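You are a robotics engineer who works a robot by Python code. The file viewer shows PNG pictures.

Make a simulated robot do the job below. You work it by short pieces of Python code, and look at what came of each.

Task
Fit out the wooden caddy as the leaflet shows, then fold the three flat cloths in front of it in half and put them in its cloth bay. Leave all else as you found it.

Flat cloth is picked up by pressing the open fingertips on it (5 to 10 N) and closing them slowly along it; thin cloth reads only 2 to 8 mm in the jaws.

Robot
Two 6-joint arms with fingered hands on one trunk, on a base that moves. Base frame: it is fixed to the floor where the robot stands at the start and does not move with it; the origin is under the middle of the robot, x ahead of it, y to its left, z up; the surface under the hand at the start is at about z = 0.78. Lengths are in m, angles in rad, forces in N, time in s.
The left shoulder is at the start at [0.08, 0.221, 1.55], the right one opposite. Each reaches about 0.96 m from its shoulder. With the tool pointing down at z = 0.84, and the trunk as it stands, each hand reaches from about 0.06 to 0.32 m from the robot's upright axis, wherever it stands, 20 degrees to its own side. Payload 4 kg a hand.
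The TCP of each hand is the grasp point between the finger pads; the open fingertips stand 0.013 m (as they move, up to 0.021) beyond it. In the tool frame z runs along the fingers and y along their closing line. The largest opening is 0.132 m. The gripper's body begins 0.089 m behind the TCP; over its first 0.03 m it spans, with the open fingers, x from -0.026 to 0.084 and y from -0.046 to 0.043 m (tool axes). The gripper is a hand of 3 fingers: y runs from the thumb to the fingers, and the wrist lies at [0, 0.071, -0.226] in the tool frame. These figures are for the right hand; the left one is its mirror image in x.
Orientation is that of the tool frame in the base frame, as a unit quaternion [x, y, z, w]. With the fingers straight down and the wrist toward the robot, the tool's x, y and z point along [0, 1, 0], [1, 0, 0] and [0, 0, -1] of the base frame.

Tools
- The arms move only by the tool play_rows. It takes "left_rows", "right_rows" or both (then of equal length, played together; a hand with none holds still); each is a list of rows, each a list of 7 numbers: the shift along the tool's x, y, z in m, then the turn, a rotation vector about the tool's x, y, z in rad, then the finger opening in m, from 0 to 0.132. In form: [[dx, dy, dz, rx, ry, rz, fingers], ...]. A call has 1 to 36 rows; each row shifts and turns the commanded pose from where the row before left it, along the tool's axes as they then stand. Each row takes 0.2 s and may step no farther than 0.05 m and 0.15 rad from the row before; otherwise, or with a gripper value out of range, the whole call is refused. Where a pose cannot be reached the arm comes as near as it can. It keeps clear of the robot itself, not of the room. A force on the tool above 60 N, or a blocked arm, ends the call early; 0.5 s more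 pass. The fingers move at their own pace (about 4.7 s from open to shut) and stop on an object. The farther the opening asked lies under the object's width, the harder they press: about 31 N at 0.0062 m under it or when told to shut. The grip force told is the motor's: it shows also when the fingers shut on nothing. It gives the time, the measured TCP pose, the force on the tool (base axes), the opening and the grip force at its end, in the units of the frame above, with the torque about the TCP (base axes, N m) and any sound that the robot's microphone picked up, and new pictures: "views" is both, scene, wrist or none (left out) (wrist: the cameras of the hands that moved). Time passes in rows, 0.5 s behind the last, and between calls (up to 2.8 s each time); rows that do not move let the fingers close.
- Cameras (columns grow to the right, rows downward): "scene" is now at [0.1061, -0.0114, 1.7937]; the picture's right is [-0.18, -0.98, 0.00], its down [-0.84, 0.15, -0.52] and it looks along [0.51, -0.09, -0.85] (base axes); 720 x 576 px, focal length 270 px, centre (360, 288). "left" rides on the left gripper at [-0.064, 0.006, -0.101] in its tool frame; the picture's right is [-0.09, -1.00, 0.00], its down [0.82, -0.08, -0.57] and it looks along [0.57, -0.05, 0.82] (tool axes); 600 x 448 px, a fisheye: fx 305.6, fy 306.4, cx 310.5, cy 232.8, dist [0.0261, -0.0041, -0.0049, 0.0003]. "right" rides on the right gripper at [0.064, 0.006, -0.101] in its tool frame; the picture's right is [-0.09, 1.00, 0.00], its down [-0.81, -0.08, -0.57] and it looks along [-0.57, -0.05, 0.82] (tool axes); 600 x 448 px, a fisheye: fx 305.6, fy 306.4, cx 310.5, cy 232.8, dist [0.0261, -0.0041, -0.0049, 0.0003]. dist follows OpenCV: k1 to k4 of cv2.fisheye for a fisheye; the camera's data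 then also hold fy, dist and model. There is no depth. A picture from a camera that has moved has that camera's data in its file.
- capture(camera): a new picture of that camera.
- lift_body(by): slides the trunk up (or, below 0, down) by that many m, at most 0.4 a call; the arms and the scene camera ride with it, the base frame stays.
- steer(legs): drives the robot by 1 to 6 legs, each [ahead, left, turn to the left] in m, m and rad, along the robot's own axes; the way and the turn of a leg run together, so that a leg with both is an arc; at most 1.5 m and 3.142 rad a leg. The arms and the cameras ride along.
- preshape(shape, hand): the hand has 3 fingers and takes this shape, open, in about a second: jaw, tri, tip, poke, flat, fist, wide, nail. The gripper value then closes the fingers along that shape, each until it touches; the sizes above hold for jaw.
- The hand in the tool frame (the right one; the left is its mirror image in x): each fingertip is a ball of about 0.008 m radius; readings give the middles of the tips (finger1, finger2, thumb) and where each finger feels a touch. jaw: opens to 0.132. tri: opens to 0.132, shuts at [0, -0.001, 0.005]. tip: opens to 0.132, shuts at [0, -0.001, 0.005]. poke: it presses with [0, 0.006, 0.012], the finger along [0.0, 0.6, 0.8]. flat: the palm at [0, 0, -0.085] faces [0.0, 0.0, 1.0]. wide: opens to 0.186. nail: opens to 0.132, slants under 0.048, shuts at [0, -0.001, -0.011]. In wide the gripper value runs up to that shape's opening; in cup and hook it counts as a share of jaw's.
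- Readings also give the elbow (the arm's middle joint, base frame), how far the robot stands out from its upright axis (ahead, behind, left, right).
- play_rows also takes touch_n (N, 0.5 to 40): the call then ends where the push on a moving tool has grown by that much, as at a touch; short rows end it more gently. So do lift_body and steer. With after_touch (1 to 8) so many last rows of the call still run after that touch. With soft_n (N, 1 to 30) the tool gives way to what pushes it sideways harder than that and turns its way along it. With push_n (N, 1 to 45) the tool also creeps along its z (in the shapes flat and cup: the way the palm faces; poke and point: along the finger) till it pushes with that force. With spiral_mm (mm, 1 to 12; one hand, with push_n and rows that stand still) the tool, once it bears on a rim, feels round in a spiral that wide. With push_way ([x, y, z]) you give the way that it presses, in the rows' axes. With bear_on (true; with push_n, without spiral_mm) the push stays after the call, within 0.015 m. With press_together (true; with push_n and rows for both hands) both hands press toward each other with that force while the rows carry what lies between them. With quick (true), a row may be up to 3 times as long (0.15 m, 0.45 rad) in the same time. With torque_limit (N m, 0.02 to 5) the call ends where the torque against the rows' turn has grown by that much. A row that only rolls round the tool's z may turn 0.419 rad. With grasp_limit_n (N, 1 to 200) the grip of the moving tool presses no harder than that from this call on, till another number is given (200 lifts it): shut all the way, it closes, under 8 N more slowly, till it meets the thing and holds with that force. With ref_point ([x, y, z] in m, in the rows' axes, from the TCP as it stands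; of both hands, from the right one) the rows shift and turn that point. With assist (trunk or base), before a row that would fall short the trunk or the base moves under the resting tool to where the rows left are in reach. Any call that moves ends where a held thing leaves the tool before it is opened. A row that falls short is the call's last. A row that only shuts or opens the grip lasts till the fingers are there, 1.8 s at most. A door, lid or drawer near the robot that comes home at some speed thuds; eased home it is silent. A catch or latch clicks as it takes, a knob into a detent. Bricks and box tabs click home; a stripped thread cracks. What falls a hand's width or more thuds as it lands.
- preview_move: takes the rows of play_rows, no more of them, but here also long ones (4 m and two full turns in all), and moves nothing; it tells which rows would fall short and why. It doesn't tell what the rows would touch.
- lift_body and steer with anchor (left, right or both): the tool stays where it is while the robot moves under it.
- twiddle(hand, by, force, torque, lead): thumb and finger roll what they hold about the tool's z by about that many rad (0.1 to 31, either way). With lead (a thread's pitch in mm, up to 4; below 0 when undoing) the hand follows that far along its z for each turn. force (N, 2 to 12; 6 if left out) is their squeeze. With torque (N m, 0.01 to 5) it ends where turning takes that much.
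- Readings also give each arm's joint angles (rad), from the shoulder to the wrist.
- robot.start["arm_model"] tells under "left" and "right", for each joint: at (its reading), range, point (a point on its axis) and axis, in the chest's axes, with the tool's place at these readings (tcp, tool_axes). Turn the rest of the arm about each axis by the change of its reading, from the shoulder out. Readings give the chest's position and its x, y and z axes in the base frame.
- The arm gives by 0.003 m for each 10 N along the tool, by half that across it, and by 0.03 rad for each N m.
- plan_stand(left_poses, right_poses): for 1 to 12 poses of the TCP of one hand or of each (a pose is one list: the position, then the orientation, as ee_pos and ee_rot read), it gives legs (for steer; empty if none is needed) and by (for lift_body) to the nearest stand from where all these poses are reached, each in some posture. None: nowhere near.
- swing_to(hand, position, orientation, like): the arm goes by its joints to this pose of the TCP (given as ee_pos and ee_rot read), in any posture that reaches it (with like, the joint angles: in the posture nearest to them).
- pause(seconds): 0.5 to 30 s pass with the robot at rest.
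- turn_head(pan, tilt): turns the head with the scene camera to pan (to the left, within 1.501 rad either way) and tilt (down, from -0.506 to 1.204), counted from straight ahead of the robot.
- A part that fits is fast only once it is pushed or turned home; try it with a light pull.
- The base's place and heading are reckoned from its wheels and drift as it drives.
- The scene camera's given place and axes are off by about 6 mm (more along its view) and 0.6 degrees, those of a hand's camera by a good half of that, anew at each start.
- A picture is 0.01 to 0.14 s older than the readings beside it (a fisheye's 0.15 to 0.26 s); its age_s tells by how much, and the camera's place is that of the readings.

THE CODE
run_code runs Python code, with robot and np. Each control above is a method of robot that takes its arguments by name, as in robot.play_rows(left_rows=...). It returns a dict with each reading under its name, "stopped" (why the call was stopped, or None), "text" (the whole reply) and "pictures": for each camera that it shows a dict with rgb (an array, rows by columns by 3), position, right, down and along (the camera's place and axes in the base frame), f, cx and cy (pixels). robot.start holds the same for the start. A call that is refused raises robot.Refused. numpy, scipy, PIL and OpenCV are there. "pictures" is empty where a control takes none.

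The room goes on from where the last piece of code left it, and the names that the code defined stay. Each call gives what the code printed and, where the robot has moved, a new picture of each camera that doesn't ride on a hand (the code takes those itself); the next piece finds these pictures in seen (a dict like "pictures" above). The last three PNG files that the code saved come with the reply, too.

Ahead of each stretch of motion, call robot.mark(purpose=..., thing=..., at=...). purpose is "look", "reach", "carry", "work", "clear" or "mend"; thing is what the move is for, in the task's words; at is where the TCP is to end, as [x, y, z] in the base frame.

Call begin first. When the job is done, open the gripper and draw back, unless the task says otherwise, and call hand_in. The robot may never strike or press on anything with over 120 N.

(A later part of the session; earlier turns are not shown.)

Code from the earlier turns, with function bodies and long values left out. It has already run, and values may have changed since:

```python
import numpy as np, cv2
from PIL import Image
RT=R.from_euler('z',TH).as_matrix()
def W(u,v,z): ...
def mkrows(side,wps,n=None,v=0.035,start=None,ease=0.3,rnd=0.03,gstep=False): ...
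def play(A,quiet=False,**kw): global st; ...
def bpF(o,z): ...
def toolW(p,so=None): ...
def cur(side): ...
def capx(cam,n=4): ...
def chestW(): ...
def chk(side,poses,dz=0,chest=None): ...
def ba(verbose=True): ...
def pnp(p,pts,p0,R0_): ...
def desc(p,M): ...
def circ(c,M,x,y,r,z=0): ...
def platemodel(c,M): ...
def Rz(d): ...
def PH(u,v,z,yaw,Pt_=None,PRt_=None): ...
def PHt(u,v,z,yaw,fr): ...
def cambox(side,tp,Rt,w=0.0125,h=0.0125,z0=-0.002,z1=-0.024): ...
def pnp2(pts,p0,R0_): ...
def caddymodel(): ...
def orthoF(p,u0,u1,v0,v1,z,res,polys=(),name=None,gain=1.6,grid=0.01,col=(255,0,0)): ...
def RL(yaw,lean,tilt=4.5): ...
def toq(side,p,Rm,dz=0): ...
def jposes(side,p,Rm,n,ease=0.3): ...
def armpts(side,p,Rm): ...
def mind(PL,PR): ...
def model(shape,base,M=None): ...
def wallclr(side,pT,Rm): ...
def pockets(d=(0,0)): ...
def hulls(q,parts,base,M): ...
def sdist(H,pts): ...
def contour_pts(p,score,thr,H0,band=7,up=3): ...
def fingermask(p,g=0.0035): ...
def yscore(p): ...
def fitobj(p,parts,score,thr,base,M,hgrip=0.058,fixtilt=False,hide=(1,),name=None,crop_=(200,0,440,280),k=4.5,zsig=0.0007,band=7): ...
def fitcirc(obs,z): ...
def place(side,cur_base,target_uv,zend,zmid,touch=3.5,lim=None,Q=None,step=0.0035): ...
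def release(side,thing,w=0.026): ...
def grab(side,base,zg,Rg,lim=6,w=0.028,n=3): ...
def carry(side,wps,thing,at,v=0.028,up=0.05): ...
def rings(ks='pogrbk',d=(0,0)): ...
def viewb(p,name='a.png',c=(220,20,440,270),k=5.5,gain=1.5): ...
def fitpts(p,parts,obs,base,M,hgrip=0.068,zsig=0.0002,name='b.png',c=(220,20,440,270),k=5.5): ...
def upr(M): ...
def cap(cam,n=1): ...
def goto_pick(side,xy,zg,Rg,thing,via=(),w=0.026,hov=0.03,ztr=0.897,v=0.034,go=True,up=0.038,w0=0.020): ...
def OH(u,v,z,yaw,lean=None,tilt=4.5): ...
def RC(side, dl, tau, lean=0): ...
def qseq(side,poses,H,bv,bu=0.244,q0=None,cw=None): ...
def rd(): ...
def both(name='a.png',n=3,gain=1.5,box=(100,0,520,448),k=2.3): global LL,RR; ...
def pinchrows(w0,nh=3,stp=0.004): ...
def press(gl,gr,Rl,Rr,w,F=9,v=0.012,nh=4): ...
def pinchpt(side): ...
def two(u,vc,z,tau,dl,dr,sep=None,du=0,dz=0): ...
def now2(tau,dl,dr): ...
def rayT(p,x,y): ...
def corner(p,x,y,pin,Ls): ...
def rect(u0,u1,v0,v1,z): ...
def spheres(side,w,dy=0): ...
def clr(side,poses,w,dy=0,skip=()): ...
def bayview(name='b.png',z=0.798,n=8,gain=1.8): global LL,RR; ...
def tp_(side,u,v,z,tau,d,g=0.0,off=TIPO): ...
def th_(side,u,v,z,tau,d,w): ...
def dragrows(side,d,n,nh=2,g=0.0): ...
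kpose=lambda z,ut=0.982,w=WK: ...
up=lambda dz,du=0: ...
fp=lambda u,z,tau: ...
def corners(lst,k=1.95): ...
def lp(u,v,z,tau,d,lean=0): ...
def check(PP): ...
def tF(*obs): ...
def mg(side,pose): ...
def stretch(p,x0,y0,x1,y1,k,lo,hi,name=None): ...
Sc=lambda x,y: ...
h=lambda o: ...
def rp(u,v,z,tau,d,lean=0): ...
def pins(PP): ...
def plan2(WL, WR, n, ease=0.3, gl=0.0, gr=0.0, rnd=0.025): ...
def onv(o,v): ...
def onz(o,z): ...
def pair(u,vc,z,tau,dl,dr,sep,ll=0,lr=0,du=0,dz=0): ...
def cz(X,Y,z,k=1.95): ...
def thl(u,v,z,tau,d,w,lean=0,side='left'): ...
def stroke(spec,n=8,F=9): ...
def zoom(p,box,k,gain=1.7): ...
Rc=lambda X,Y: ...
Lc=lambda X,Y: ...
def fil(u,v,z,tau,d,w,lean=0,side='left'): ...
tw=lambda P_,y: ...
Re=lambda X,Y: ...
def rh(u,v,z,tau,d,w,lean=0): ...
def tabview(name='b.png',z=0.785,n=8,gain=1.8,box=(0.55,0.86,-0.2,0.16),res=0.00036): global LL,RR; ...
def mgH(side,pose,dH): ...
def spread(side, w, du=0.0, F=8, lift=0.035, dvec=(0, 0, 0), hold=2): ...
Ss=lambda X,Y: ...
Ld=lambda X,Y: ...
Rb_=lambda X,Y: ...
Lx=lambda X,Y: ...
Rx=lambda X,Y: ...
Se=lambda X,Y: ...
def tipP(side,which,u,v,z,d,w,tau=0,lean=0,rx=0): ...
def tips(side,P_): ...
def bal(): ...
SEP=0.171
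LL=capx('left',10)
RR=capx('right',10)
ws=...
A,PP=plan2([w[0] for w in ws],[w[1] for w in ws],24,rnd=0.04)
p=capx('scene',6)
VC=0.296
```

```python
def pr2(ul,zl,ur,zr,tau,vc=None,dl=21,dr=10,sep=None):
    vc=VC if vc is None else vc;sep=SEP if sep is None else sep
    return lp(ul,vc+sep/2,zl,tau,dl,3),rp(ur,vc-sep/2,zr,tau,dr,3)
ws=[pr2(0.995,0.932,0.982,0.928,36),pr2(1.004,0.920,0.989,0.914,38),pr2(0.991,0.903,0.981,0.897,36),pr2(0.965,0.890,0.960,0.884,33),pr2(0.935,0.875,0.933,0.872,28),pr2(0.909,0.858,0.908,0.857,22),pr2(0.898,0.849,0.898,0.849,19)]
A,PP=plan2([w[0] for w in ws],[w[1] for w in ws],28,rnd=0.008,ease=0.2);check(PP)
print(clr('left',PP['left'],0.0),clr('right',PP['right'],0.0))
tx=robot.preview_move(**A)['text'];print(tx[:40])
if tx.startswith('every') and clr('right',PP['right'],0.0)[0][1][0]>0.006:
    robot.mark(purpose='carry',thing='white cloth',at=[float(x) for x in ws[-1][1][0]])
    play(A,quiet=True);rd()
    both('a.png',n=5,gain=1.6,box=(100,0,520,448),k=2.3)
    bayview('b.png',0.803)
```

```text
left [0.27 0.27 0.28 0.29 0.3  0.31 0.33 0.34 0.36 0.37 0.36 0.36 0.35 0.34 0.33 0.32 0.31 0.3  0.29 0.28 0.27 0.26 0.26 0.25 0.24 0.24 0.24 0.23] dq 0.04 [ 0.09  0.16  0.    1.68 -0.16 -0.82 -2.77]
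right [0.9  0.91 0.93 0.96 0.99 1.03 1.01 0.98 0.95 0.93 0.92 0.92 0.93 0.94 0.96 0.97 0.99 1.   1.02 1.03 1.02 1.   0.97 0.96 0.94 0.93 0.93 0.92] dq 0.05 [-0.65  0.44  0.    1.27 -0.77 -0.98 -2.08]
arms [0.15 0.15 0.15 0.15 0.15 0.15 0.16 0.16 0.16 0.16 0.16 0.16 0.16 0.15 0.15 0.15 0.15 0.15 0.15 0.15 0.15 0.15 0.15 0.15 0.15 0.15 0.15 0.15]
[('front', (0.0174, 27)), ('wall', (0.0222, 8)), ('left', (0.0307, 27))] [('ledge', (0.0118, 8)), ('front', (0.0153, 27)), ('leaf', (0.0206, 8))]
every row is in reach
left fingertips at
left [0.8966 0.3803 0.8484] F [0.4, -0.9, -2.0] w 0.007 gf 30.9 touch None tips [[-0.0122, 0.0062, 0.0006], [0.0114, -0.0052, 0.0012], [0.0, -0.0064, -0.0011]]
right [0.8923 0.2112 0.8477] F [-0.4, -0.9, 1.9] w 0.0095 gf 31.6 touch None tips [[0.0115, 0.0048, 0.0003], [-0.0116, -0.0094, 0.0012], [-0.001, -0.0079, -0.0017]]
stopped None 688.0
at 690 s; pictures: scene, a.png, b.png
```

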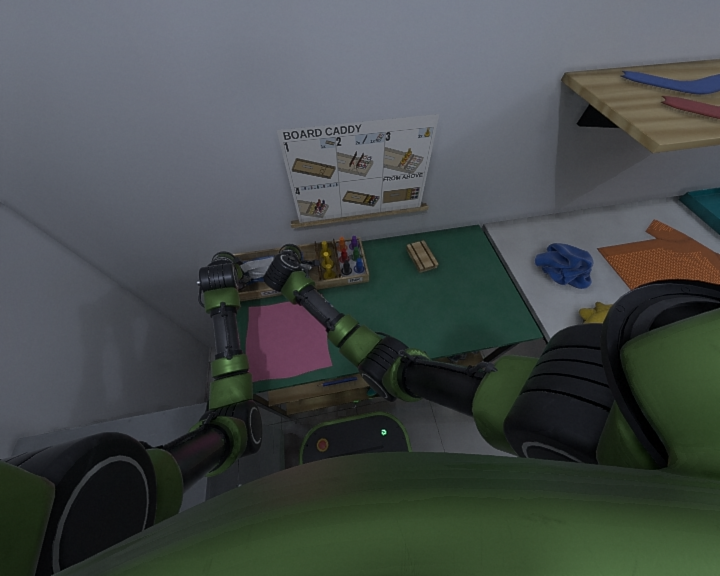

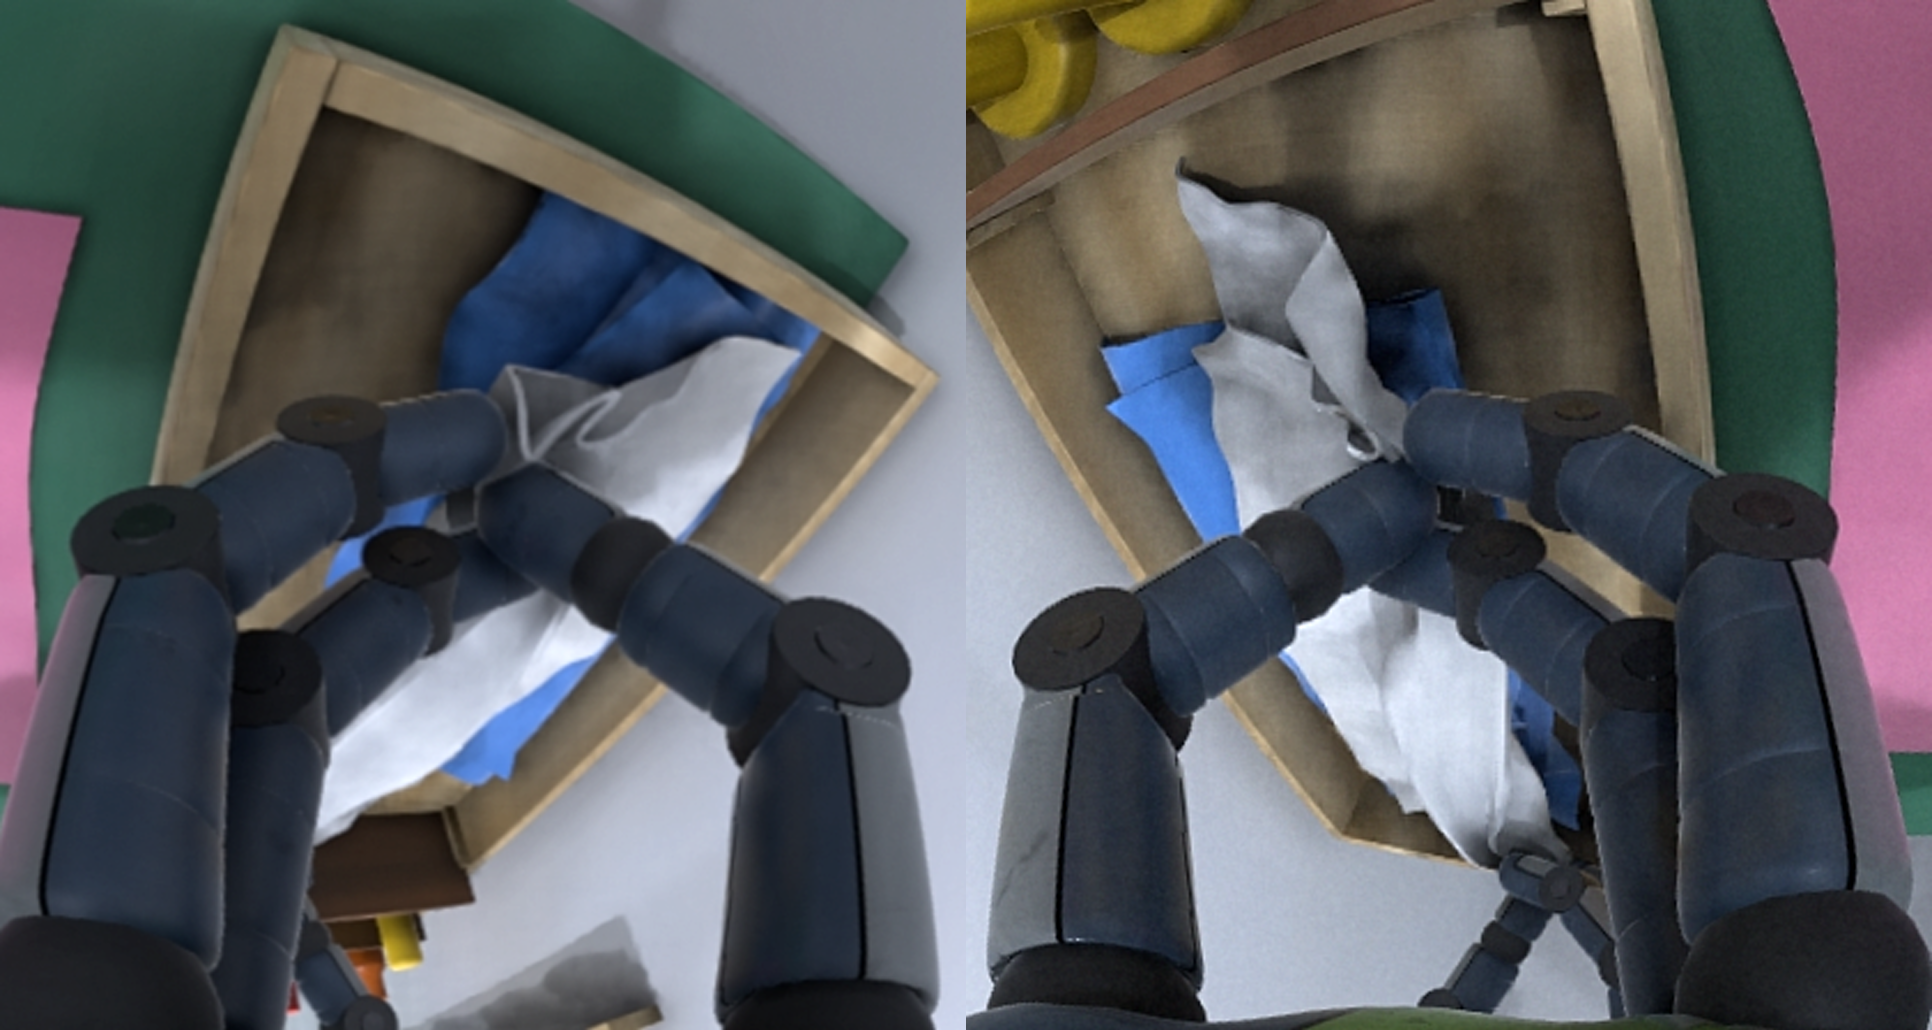

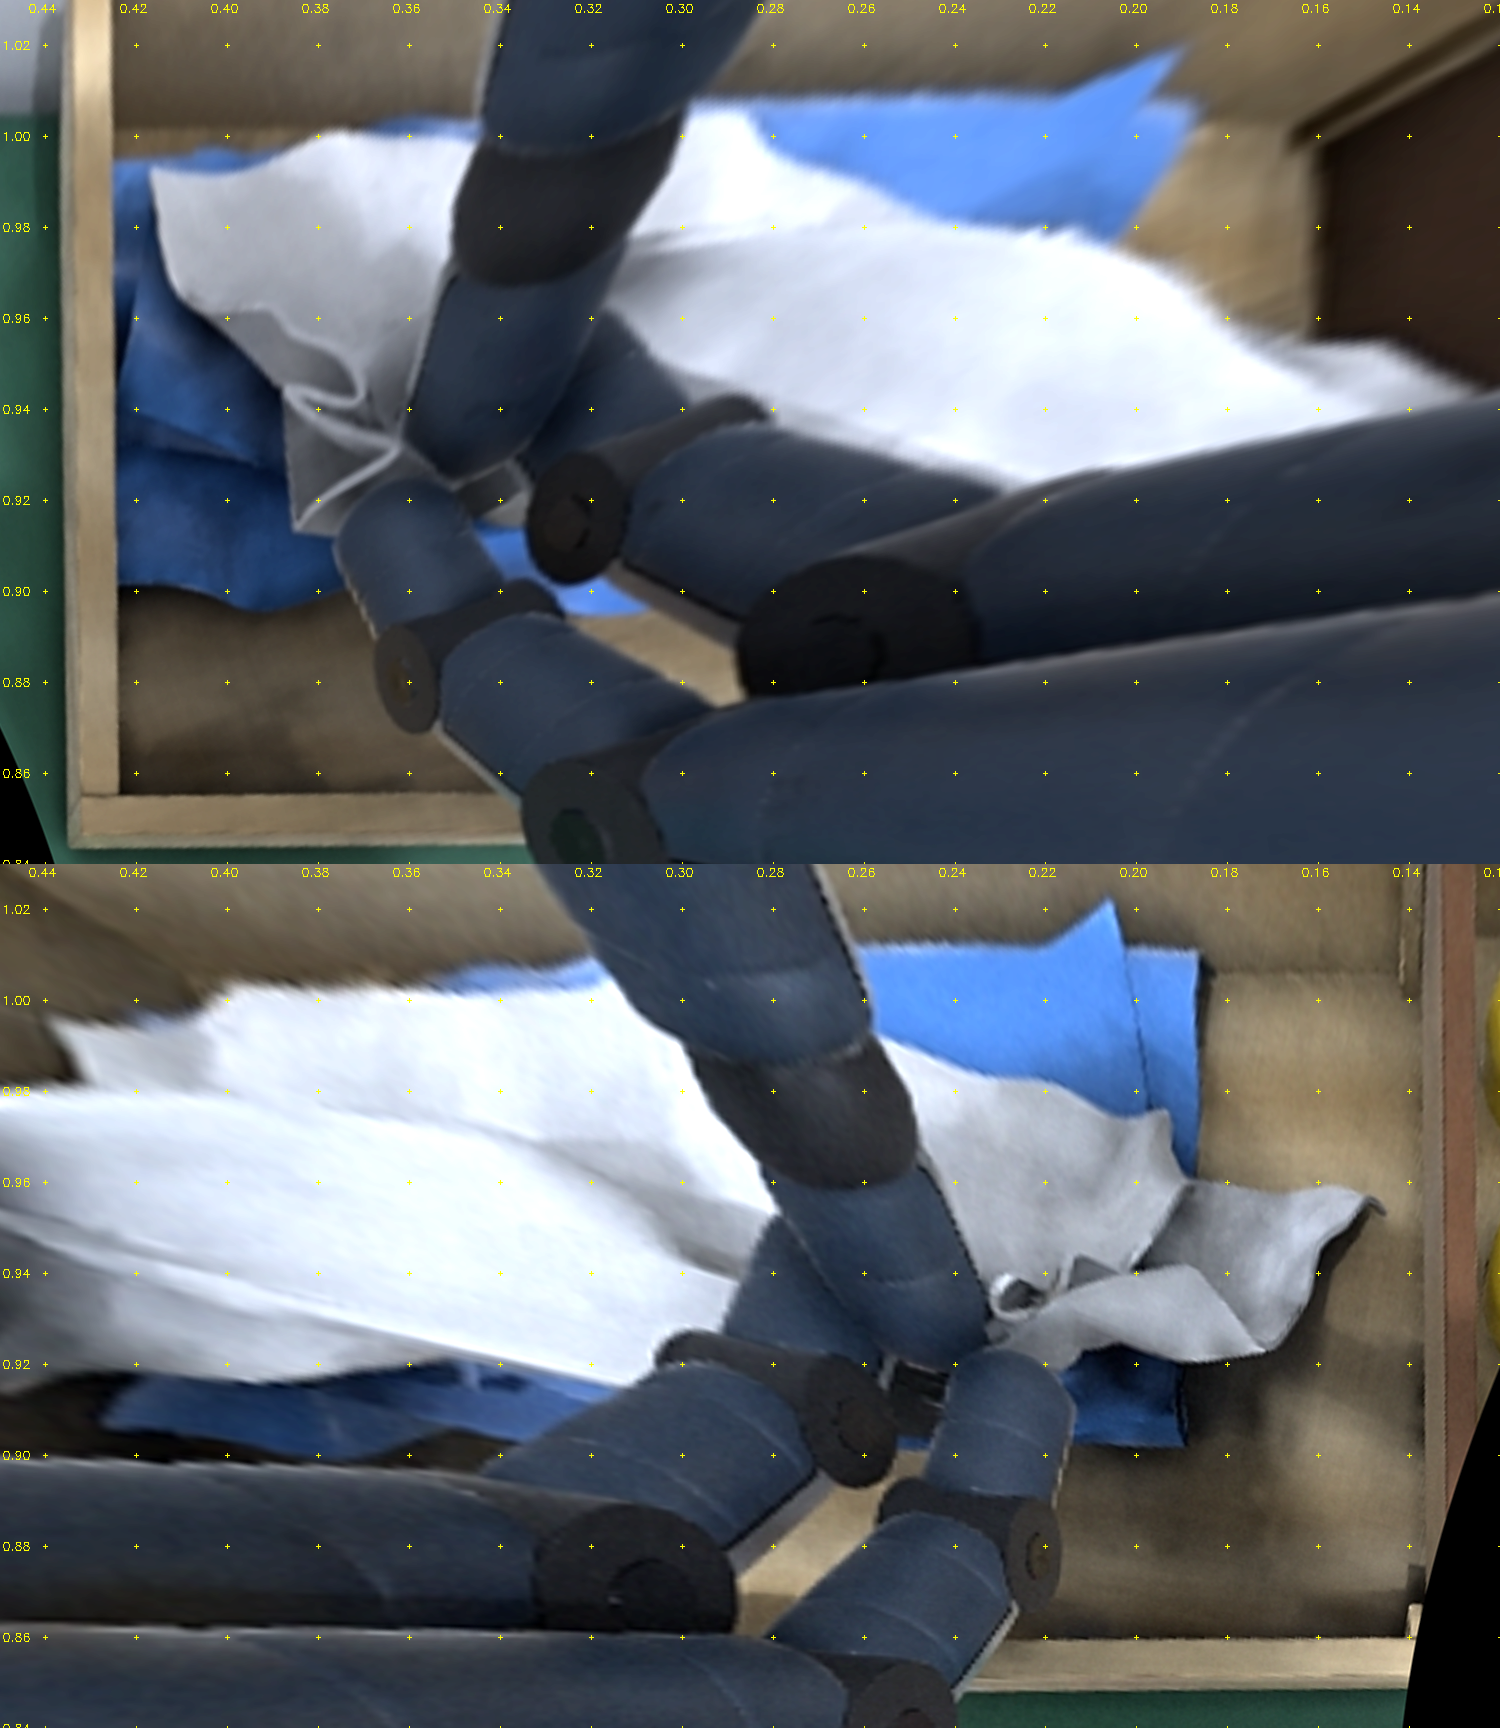

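```python
pl,Ml=cur('left');pr,Mr=cur('right')
d1=RT@np.array([-0.008,0,0.002]);d2=RT@np.array([-0.024,0,0.012]);d3=RT@np.array([-0.03,0,0.045])
A,PP=plan2([(pl+d,Ml,0) for d in (d1,d2,d3)],[(pr+d,Mr,0) for d in (d1,d2,d3)],8,gl=0.03,gr=0.03,rnd=0.005)
print(clr('left',PP['left'],0.03),clr('right',PP['right'],0.03));check(PP)
z3=[0,0,0,0,0,0,0.03]
ok=min(clr('left',PP['left'],0.03)[0][1][0],clr('right',PP['right'],0.03)[0][1][0])>0.002
if ok:
    robot.mark(purpose='clear',thing='white cloth',at=[float(x) for x in pr+d3])
    play({'left_rows':[z3]+A['left_rows'],'right_rows':[z3]+A['right_rows']},quiet=True);rd()
    both('a.png',n=5,gain=1.6,box=(100,0,520,448),k=2.3)
    bayview('b.png',0.805)
```

```text
[('front', (0.0046, 1)), ('floor', (0.0334, 0)), ('left', (0.0351, 0))] [('front', (0.003, 1)), ('floor', (0.0331, 0)), ('table', (0.0456, 0))]
left [0.23 0.23 0.22 0.21 0.21 0.2  0.2  0.2 ] dq 0.04 [ 0.09  0.11  0.    1.87 -0.14 -0.97 -2.81]
right [0.91 0.9  0.89 0.88 0.86 0.84 0.82 0.81] dq 0.04 [-0.68  0.39  0.    1.48 -0.73 -1.12 -2.19]
arms [0.15 0.15 0.15 0.15 0.15 0.15 0.15 0.15]
left [0.8665 0.3804 0.8929] F [-0.1, -0.4, -1.2] w 0.0301 gf 0.0 touch None tips [[-0.012, 0.0236, 0.005], [0.012, 0.023, 0.0045], [0.0006, -0.0239, 0.0042]]
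right [0.8619 0.2108 0.8923] F [-0.3, -0.9, 1.9] w 0.0293 gf 0.0 touch None tips [[0.0118, 0.0221, 0.0056], [-0.0126, 0.0233, 0.0047], [0.0, -0.0245, 0.0041]]
stopped None 696.1
at 696 s; pictures: scene, a.png, b.png
```

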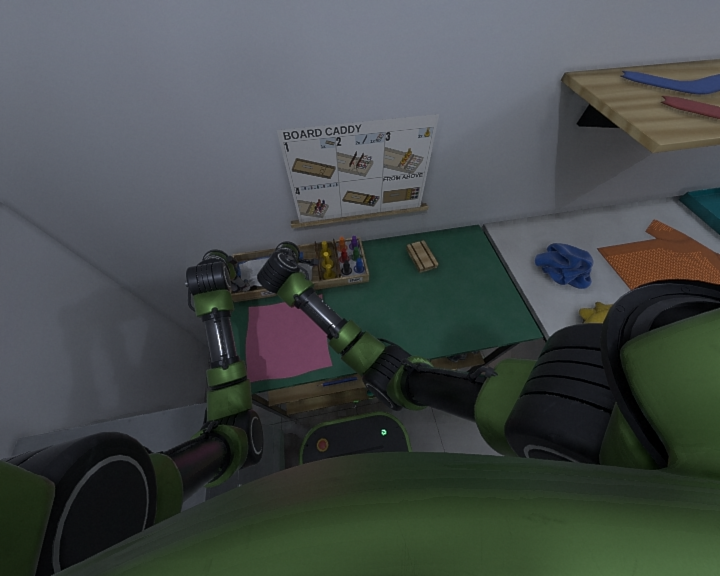

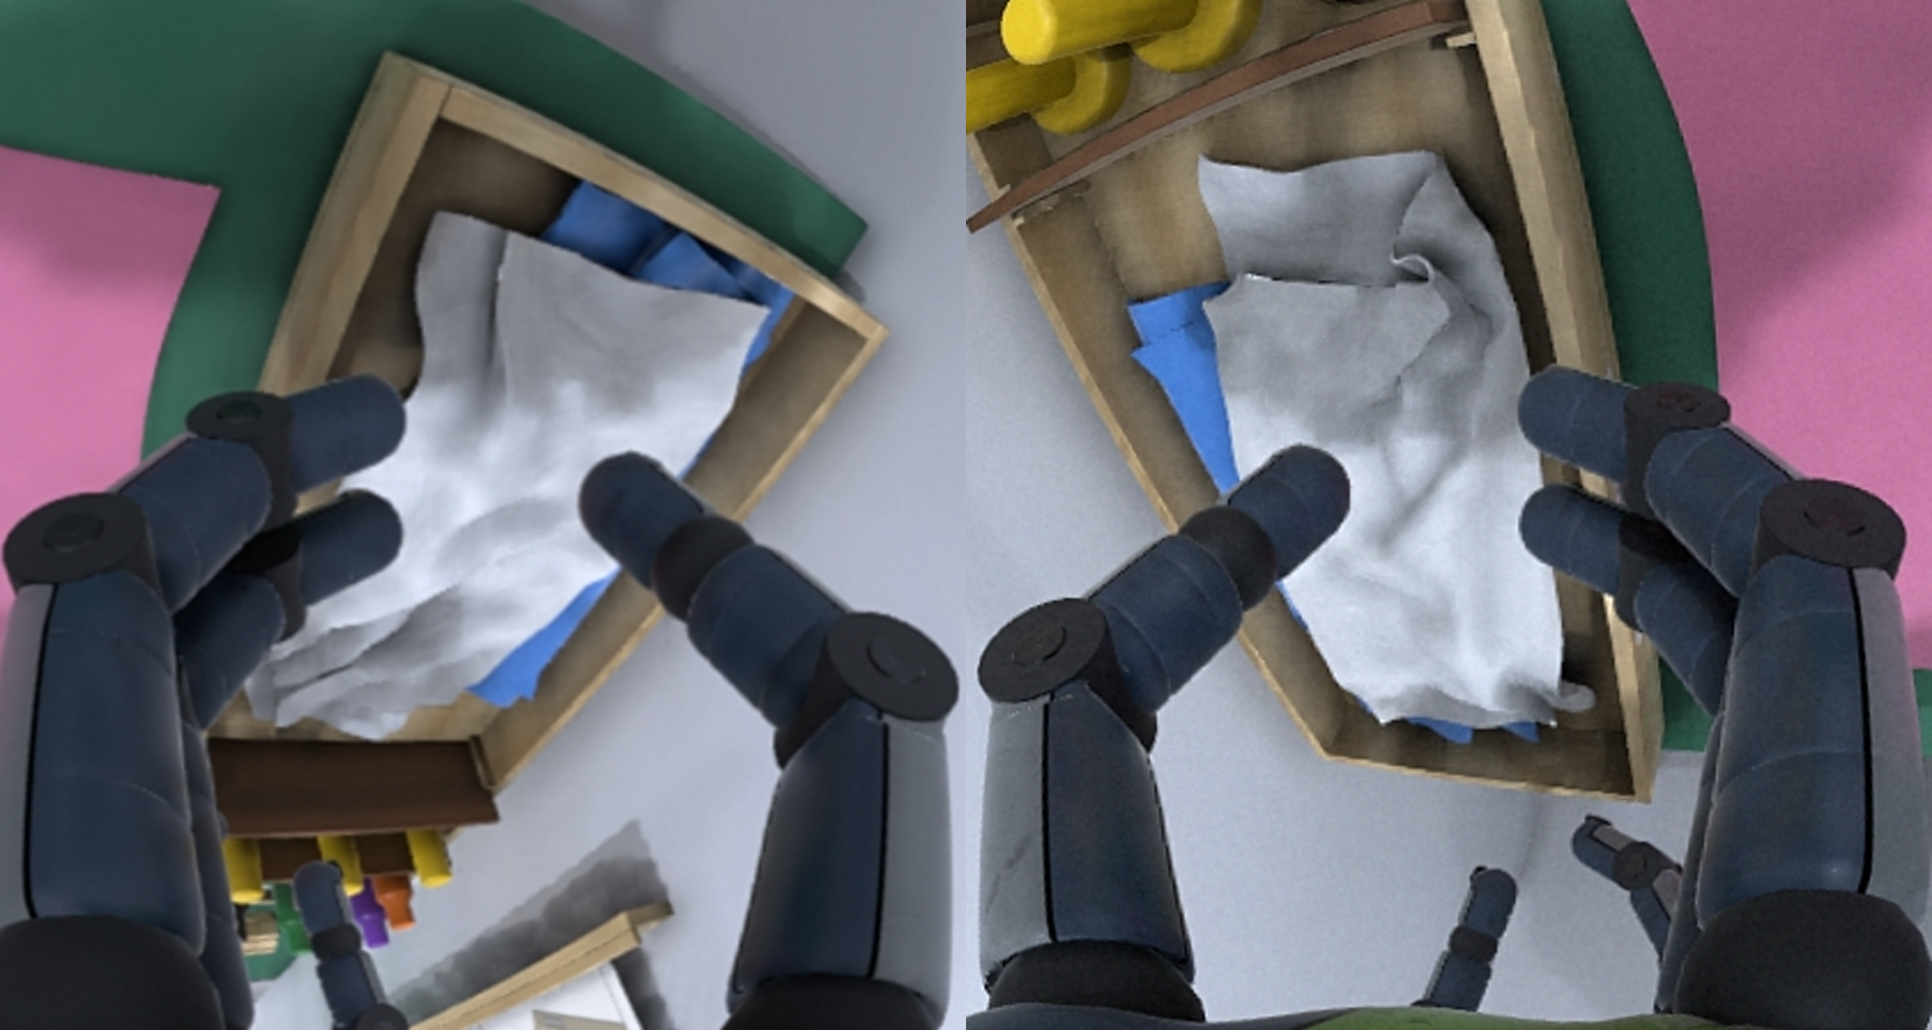

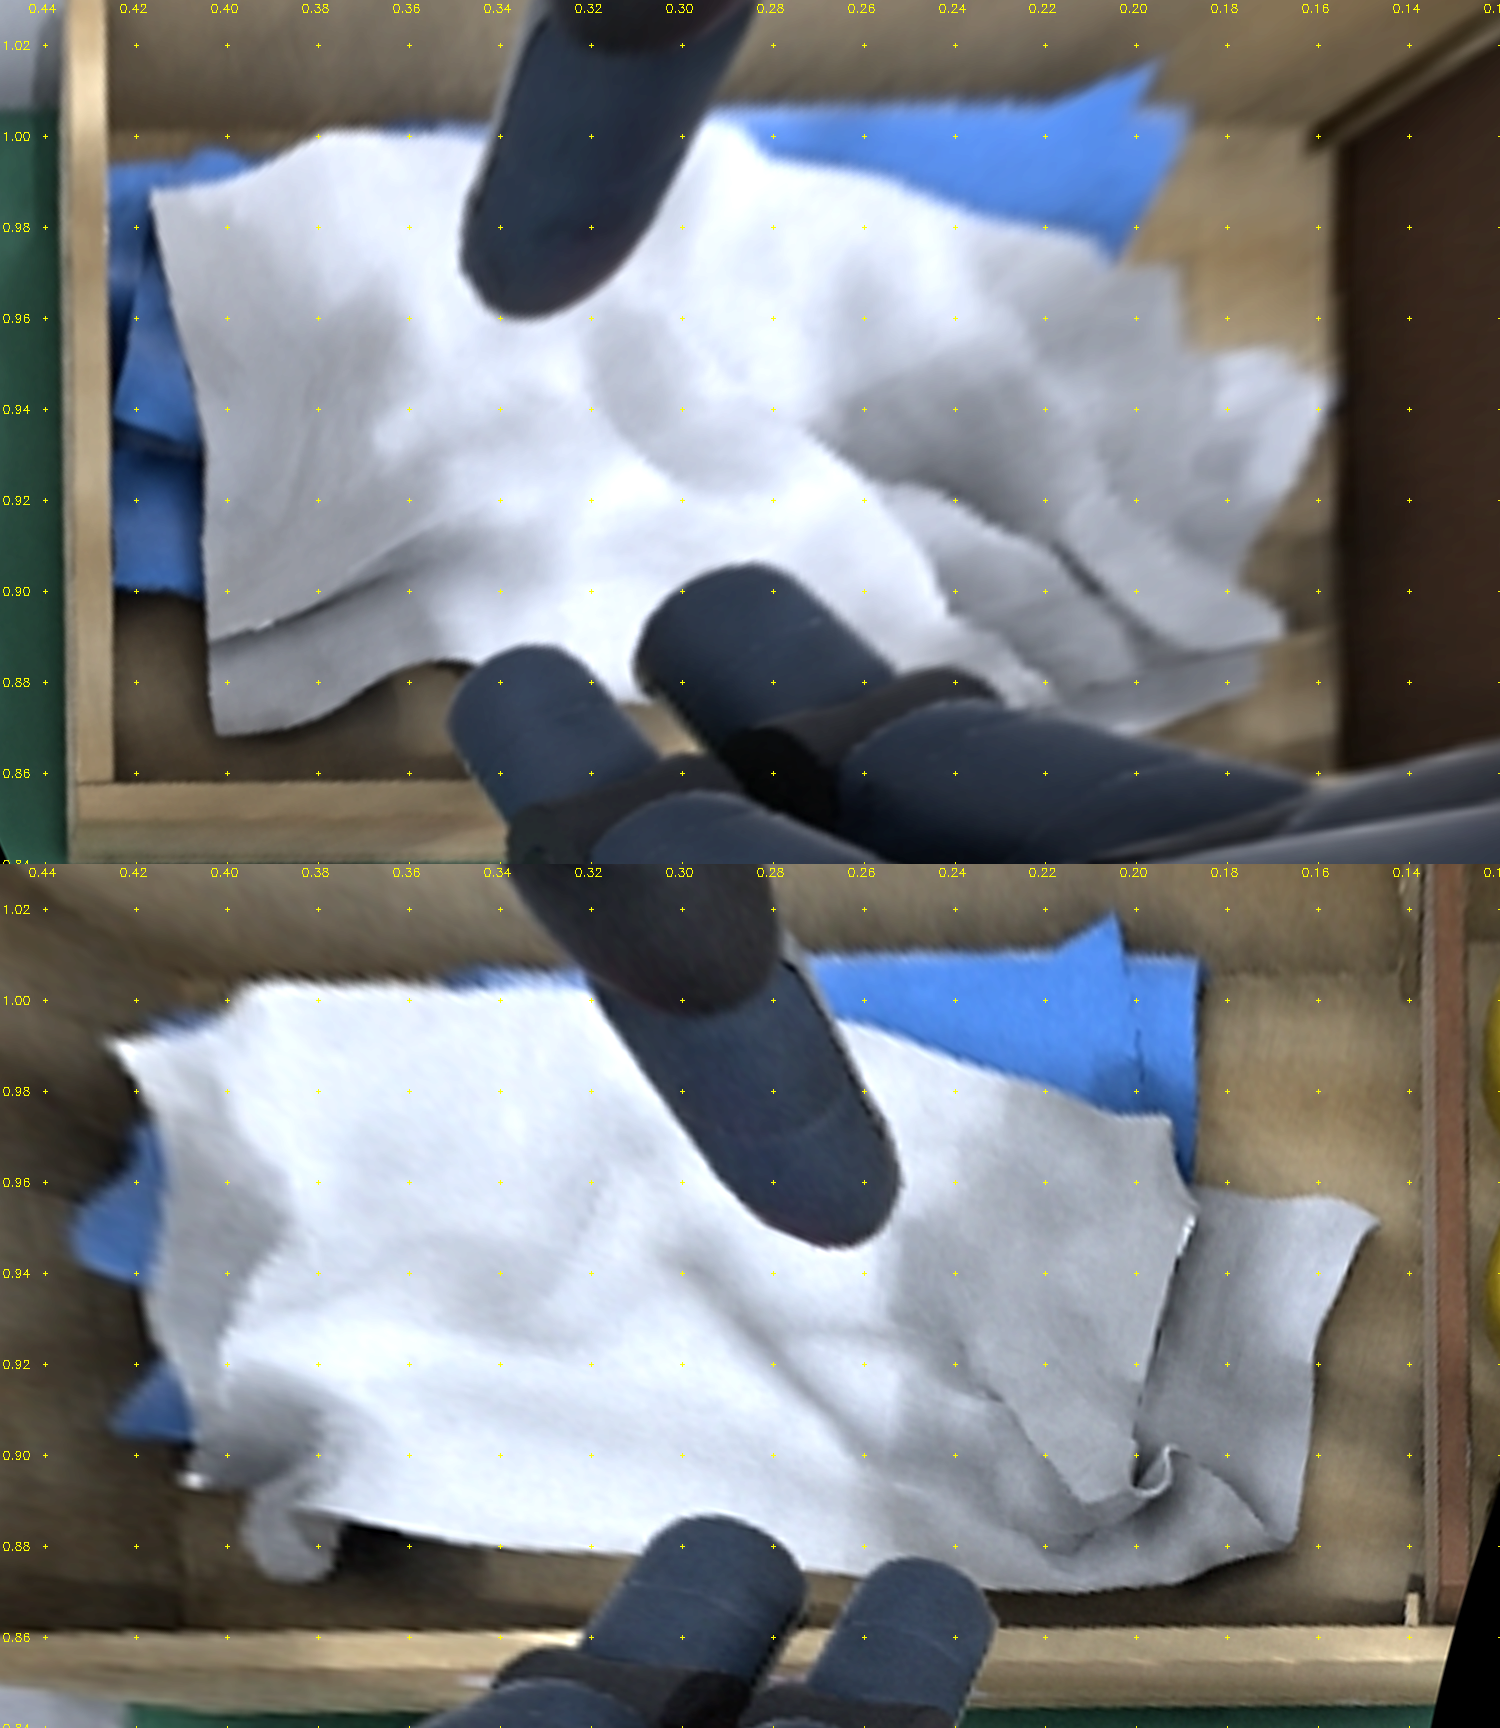

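```python
LL=capx('left',14);RR=capx('right',14)
def enh(p,box,k,lo=40,hi=170):
    im=p['rgb'][box[1]:box[3],box[0]:box[2]].astype(np.float32)
    im=np.clip((im-lo)/(hi-lo),0,1)*255
    return cv2.resize(im.astype(np.uint8),None,fx=k,fy=k,interpolation=cv2.INTER_CUBIC)
Image.fromarray(enh(RR,(160,50,380,290),6,20,150)).save('a.png')
Image.fromarray(enh(LL,(190,220,380,340),9,20,170)).save('b.png')
Image.fromarray(enh(RR,(250,250,400,340),10,20,190)).save('c.png')
```

```text
at 696 s; pictures: a.png, b.png, c.png
```

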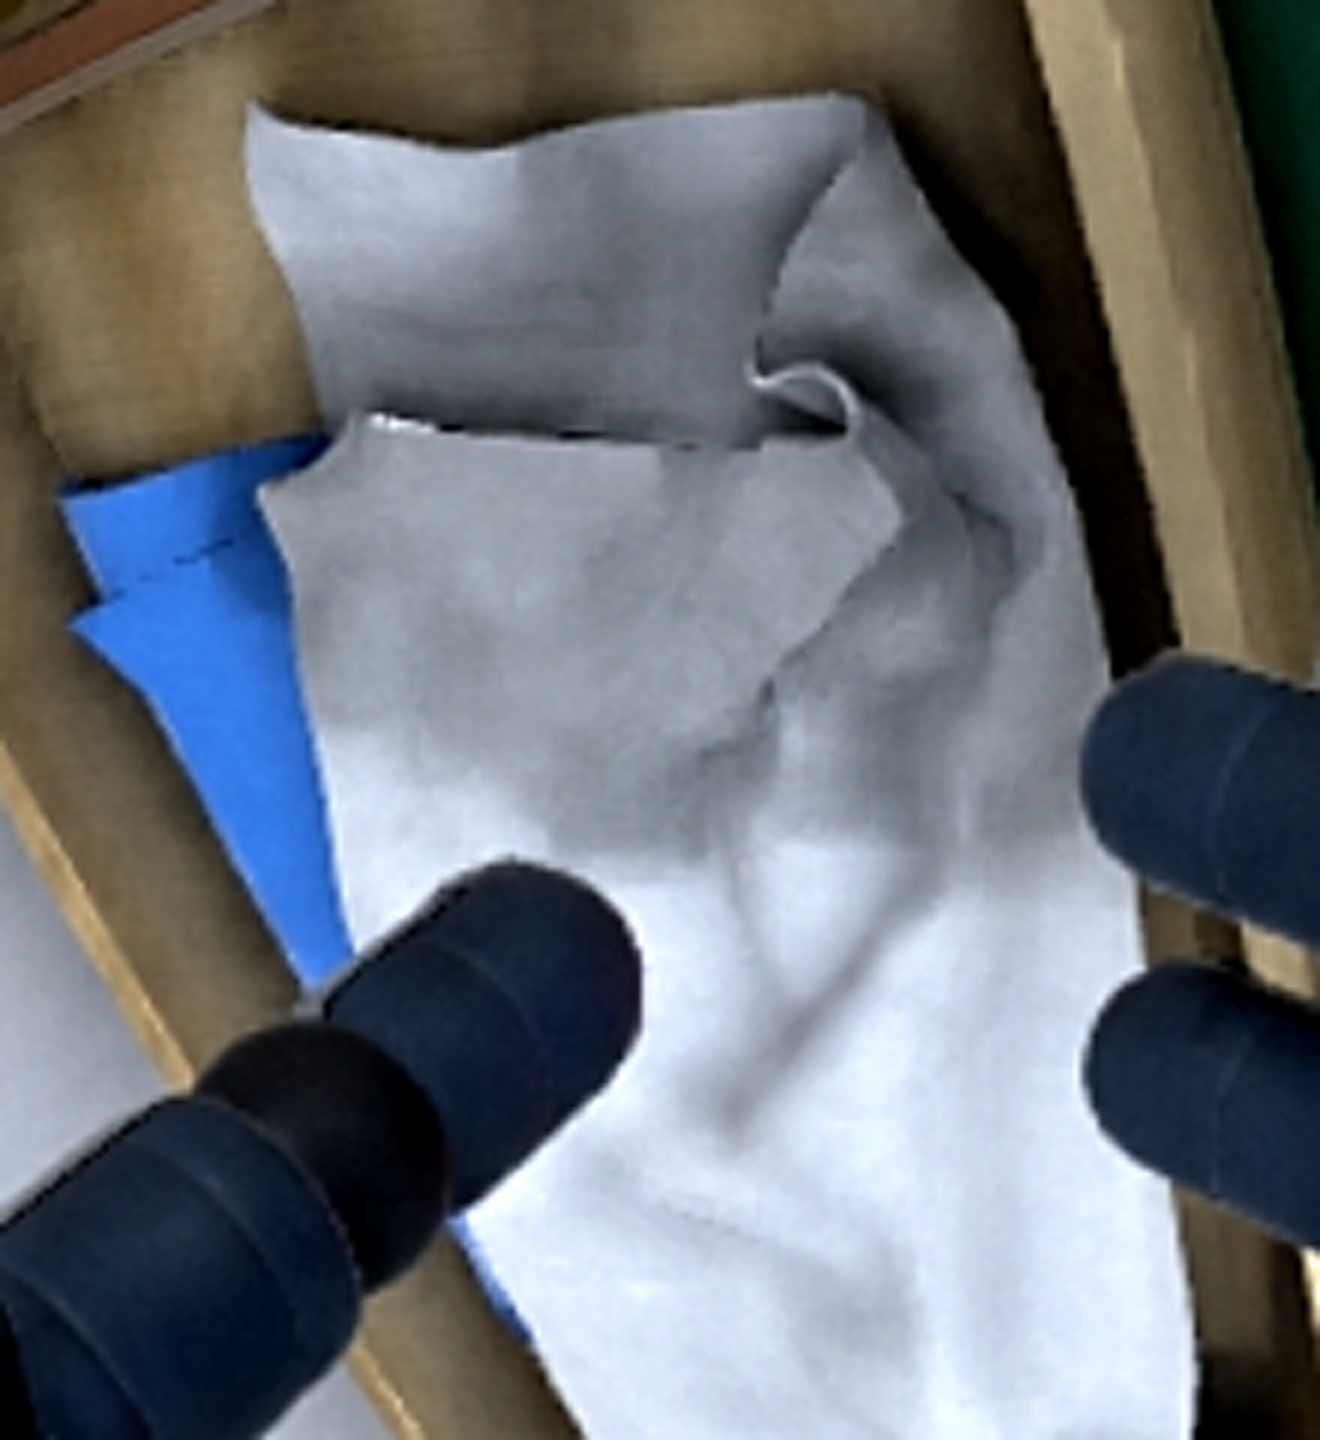

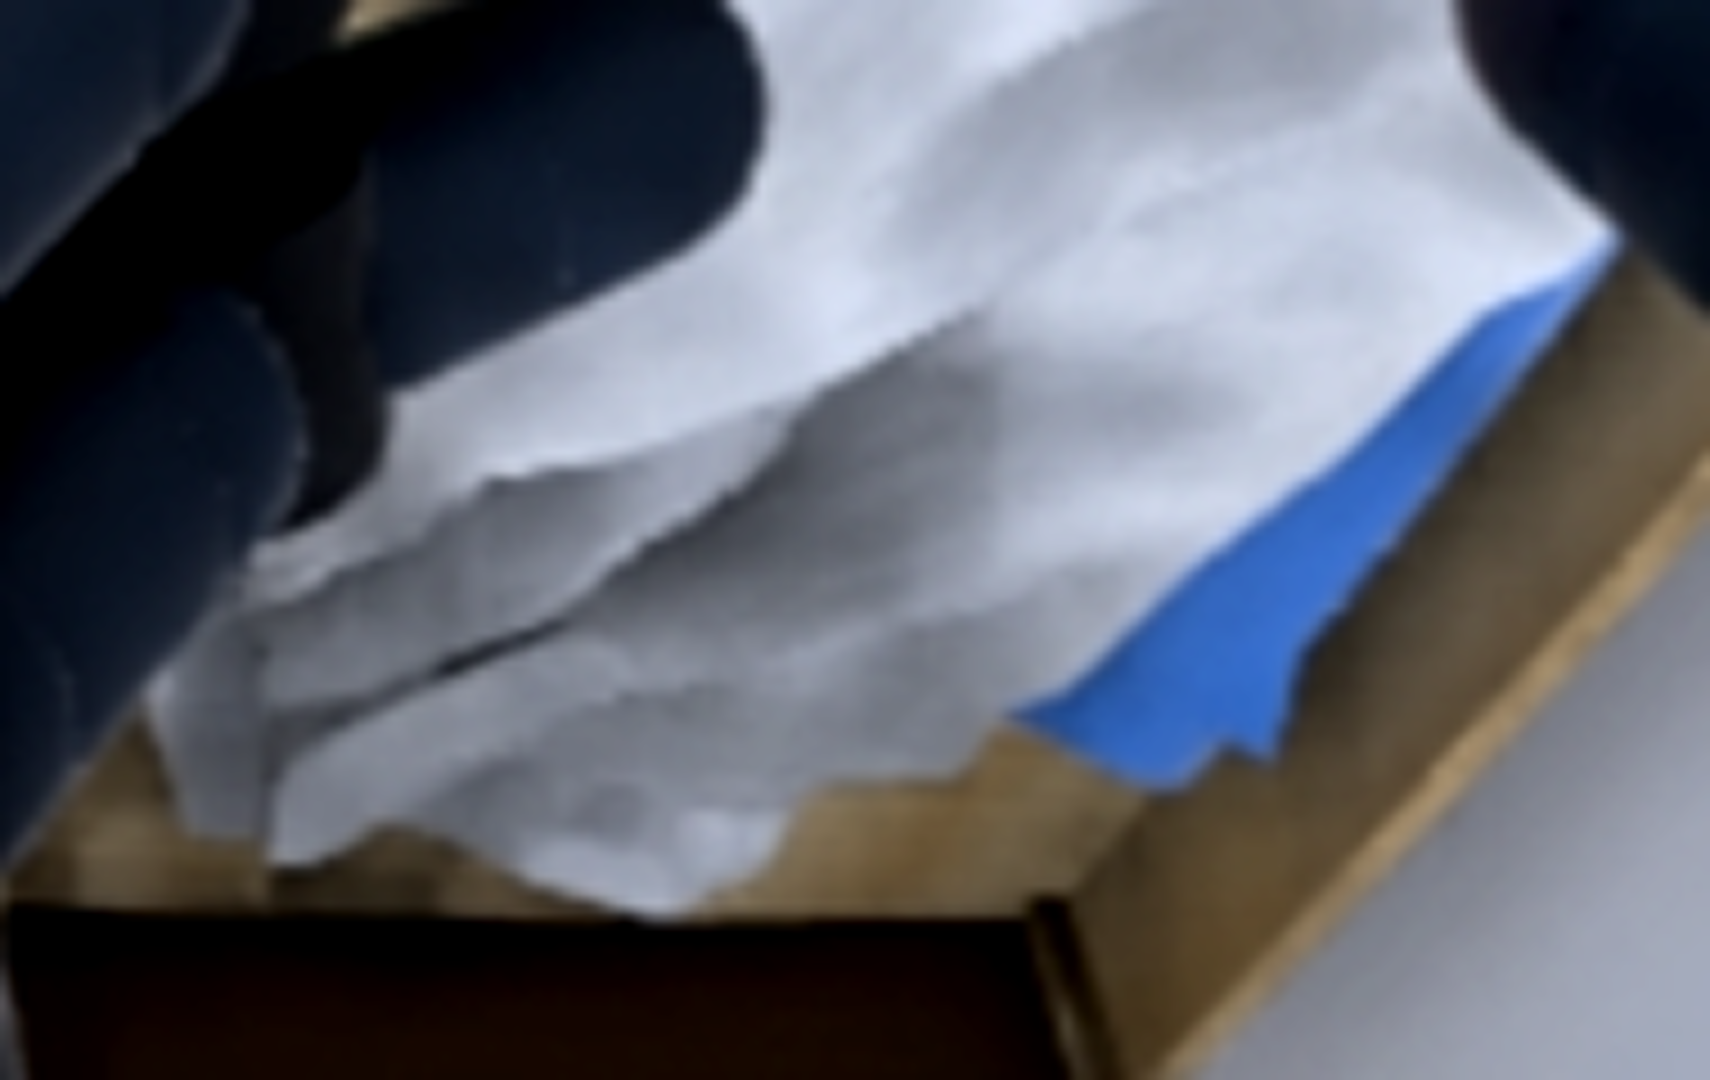

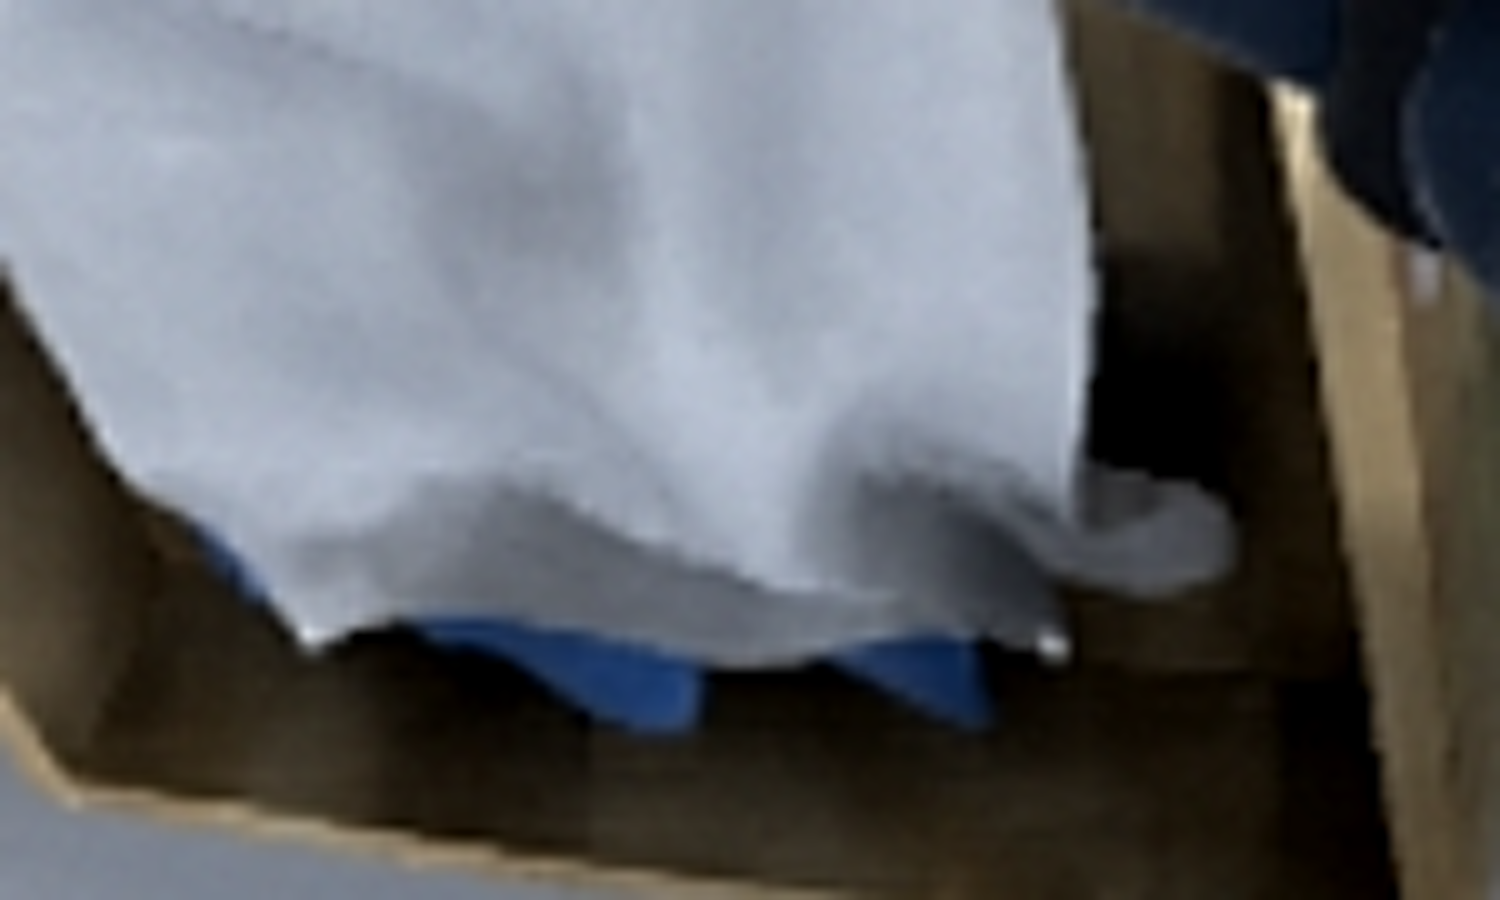

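```python
for nm,a,b in (('upper R corner',(203.2,131.2),(295.1,305.6)),('kink',(218.7,118.2),(279.5,307.3)),('lower R corner',(201.7,66.2),(263.4,321.2)),('pleat end',(302,120.3),(220.1,315.6)),('fold end',(302,65.5),(211,312)),('upper L corner',(280.7,315),(433.4,133.4)),('crest',(288,165),(250,289.5)),('ridge',(283,235),(300,253))):
    print(nm,tF((RR,)+a,(LL,)+b))
```

```text
upper R corner (array([0.971, 0.192, 0.806]), [0.0011, 0.0011], 1.276)
kink (array([0.954, 0.186, 0.805]), [0.0006, 0.0006], 1.262)
lower R corner (array([0.952, 0.147, 0.8  ]), [0.0026, 0.0026], 1.252)
pleat end (array([0.883, 0.194, 0.822]), [0.0008, 0.0008], 1.222)
fold end (array([0.882, 0.166, 0.8  ]), [0.0009, 0.0009], 1.203)
upper L corner (array([0.984, 0.418, 0.81 ]), [0.0015, 0.0015], 1.341)
crest (array([0.906, 0.227, 0.813]), [0.0016, 0.0016], 1.238)
ridge (array([0.929, 0.286, 0.818]), [0.0013, 0.0013], 1.27)
at 696 s; pictures: none, as the robot has not moved
```

```python
Ms=RC('right',10,0,2)
def rs(u,v,z): return (W(u,v,z),Ms,0.03)
wr=[(W(0.92,0.222,0.875),RC('right',10,8,3),0.03),rs(0.946,0.226,0.838),rs(0.946,0.224,0.8195),rs(0.945,0.216,0.8183),rs(0.941,0.192,0.8183),rs(0.94,0.189,0.828),rs(0.925,0.192,0.868)]
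print(tips('right',wr[3]),tips('right',wr[4]))
r1,P1=mkrows('right',wr[:2],9,rnd=0.02);r2,P2=mkrows('right',wr[2:],15,start=wr[1][:2],rnd=0.004,ease=0.15)
rr=r1+r2;PR=P1+P2
for r_ in rr: r_[6]=0.03
Ml_=RC('left',23,-1,3)
rl,PL=mkrows('left',[(W(0.78,0.368,0.885),RC('left',22,8,3),0.068),(W(0.693,0.357,0.85),Ml_,0.068)],16,rnd=0.04)
for r_ in rl: r_[6]=0.068
rl+= [[0,0,0,0,0,0,0.068]]*8;PL+=[PL[-1]]*8
A={'left_rows':rl,'right_rows':rr};PP={'left':PL,'right':PR};check(PP)
print(clr('right',PR,0.03),clr('left',PL,0.068))
tx=robot.preview_move(**A)['text'];print(tx[:40])
if tx.startswith('every') and clr('right',PR,0.03)[0][1][0]>0.004 and mind(PL,PR).min()>=0.14:
    robot.mark(purpose='work',thing='white cloth',at=[float(x) for x in wr[4][0]])
    play(A,quiet=True);rd()
    RR=capx('right',10);LL=capx('left',6)
    Image.fromarray(enh(RR,(140,20,460,380),3.6,15,190)).save('a.png')
    Image.fromarray(orthoF(RR,0.84,1.03,0.12,0.45,0.805,0.0002,gain=1.5,grid=0.02)).save('b.png')
```

```text
[[0.9198, 0.2084, 0.8129], [0.924, 0.2321, 0.8137], [0.9687, 0.212, 0.8143]] [[0.9158, 0.1844, 0.8129], [0.92, 0.2081, 0.8137], [0.9647, 0.188, 0.8143]]
left [0.2  0.2  0.2  0.19 0.19 0.19 0.19 0.19 0.19 0.2  0.2  0.2  0.21 0.21 0.21 0.21 0.21 0.21 0.21 0.21 0.21 0.21 0.21 0.21] dq 0.04 [ 0.04 -0.16  0.    2.14 -0.19 -1.32 -2.79]
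right [0.81 0.8  0.78 0.77 0.77 0.76 0.59 0.44 0.34 0.33 0.28 0.22 0.28 0.36 0.42 0.48 0.53 0.58 0.63 0.67 0.68 0.66 0.66 0.65] dq 0.16 [-0.53  0.7   0.    0.99 -0.45 -1.15 -2.35]
arms [0.15 0.15 0.16 0.16 0.17 0.18 0.19 0.2  0.2  0.21 0.21 0.22 0.23 0.23 0.24 0.24 0.25 0.25 0.25 0.24 0.24 0.24 0.24 0.24]
[('floor', (0.0109, 14)), ('back', (0.0212, 12)), ('ledge', (0.0212, 8))] [('front', (0.0437, 0)), ('table', (0.0548, 15)), ('left', (0.0636, 0))]
every row is in reach
left fingertips at
left [0.6935 0.3557 0.8512] F [0.8, -1.0, 0.9] w 0.0682 gf 0.1 touch None tips [[-0.0122, 0.042, 0.0053], [0.0121, 0.0422, 0.0053], [-0.0001, -0.0429, 0.0041]]
right [0.9255 0.1918 0.8676] F [0.6, -0.6, 0.7] w 0.0293 gf 0.1 touch None tips [[0.0118, 0.0221, 0.0056], [-0.0126, 0.0233, 0.0047], [0.0, -0.0245, 0.0041]]
stopped None 701.2
at 701 s; pictures: scene, a.png, b.png
```

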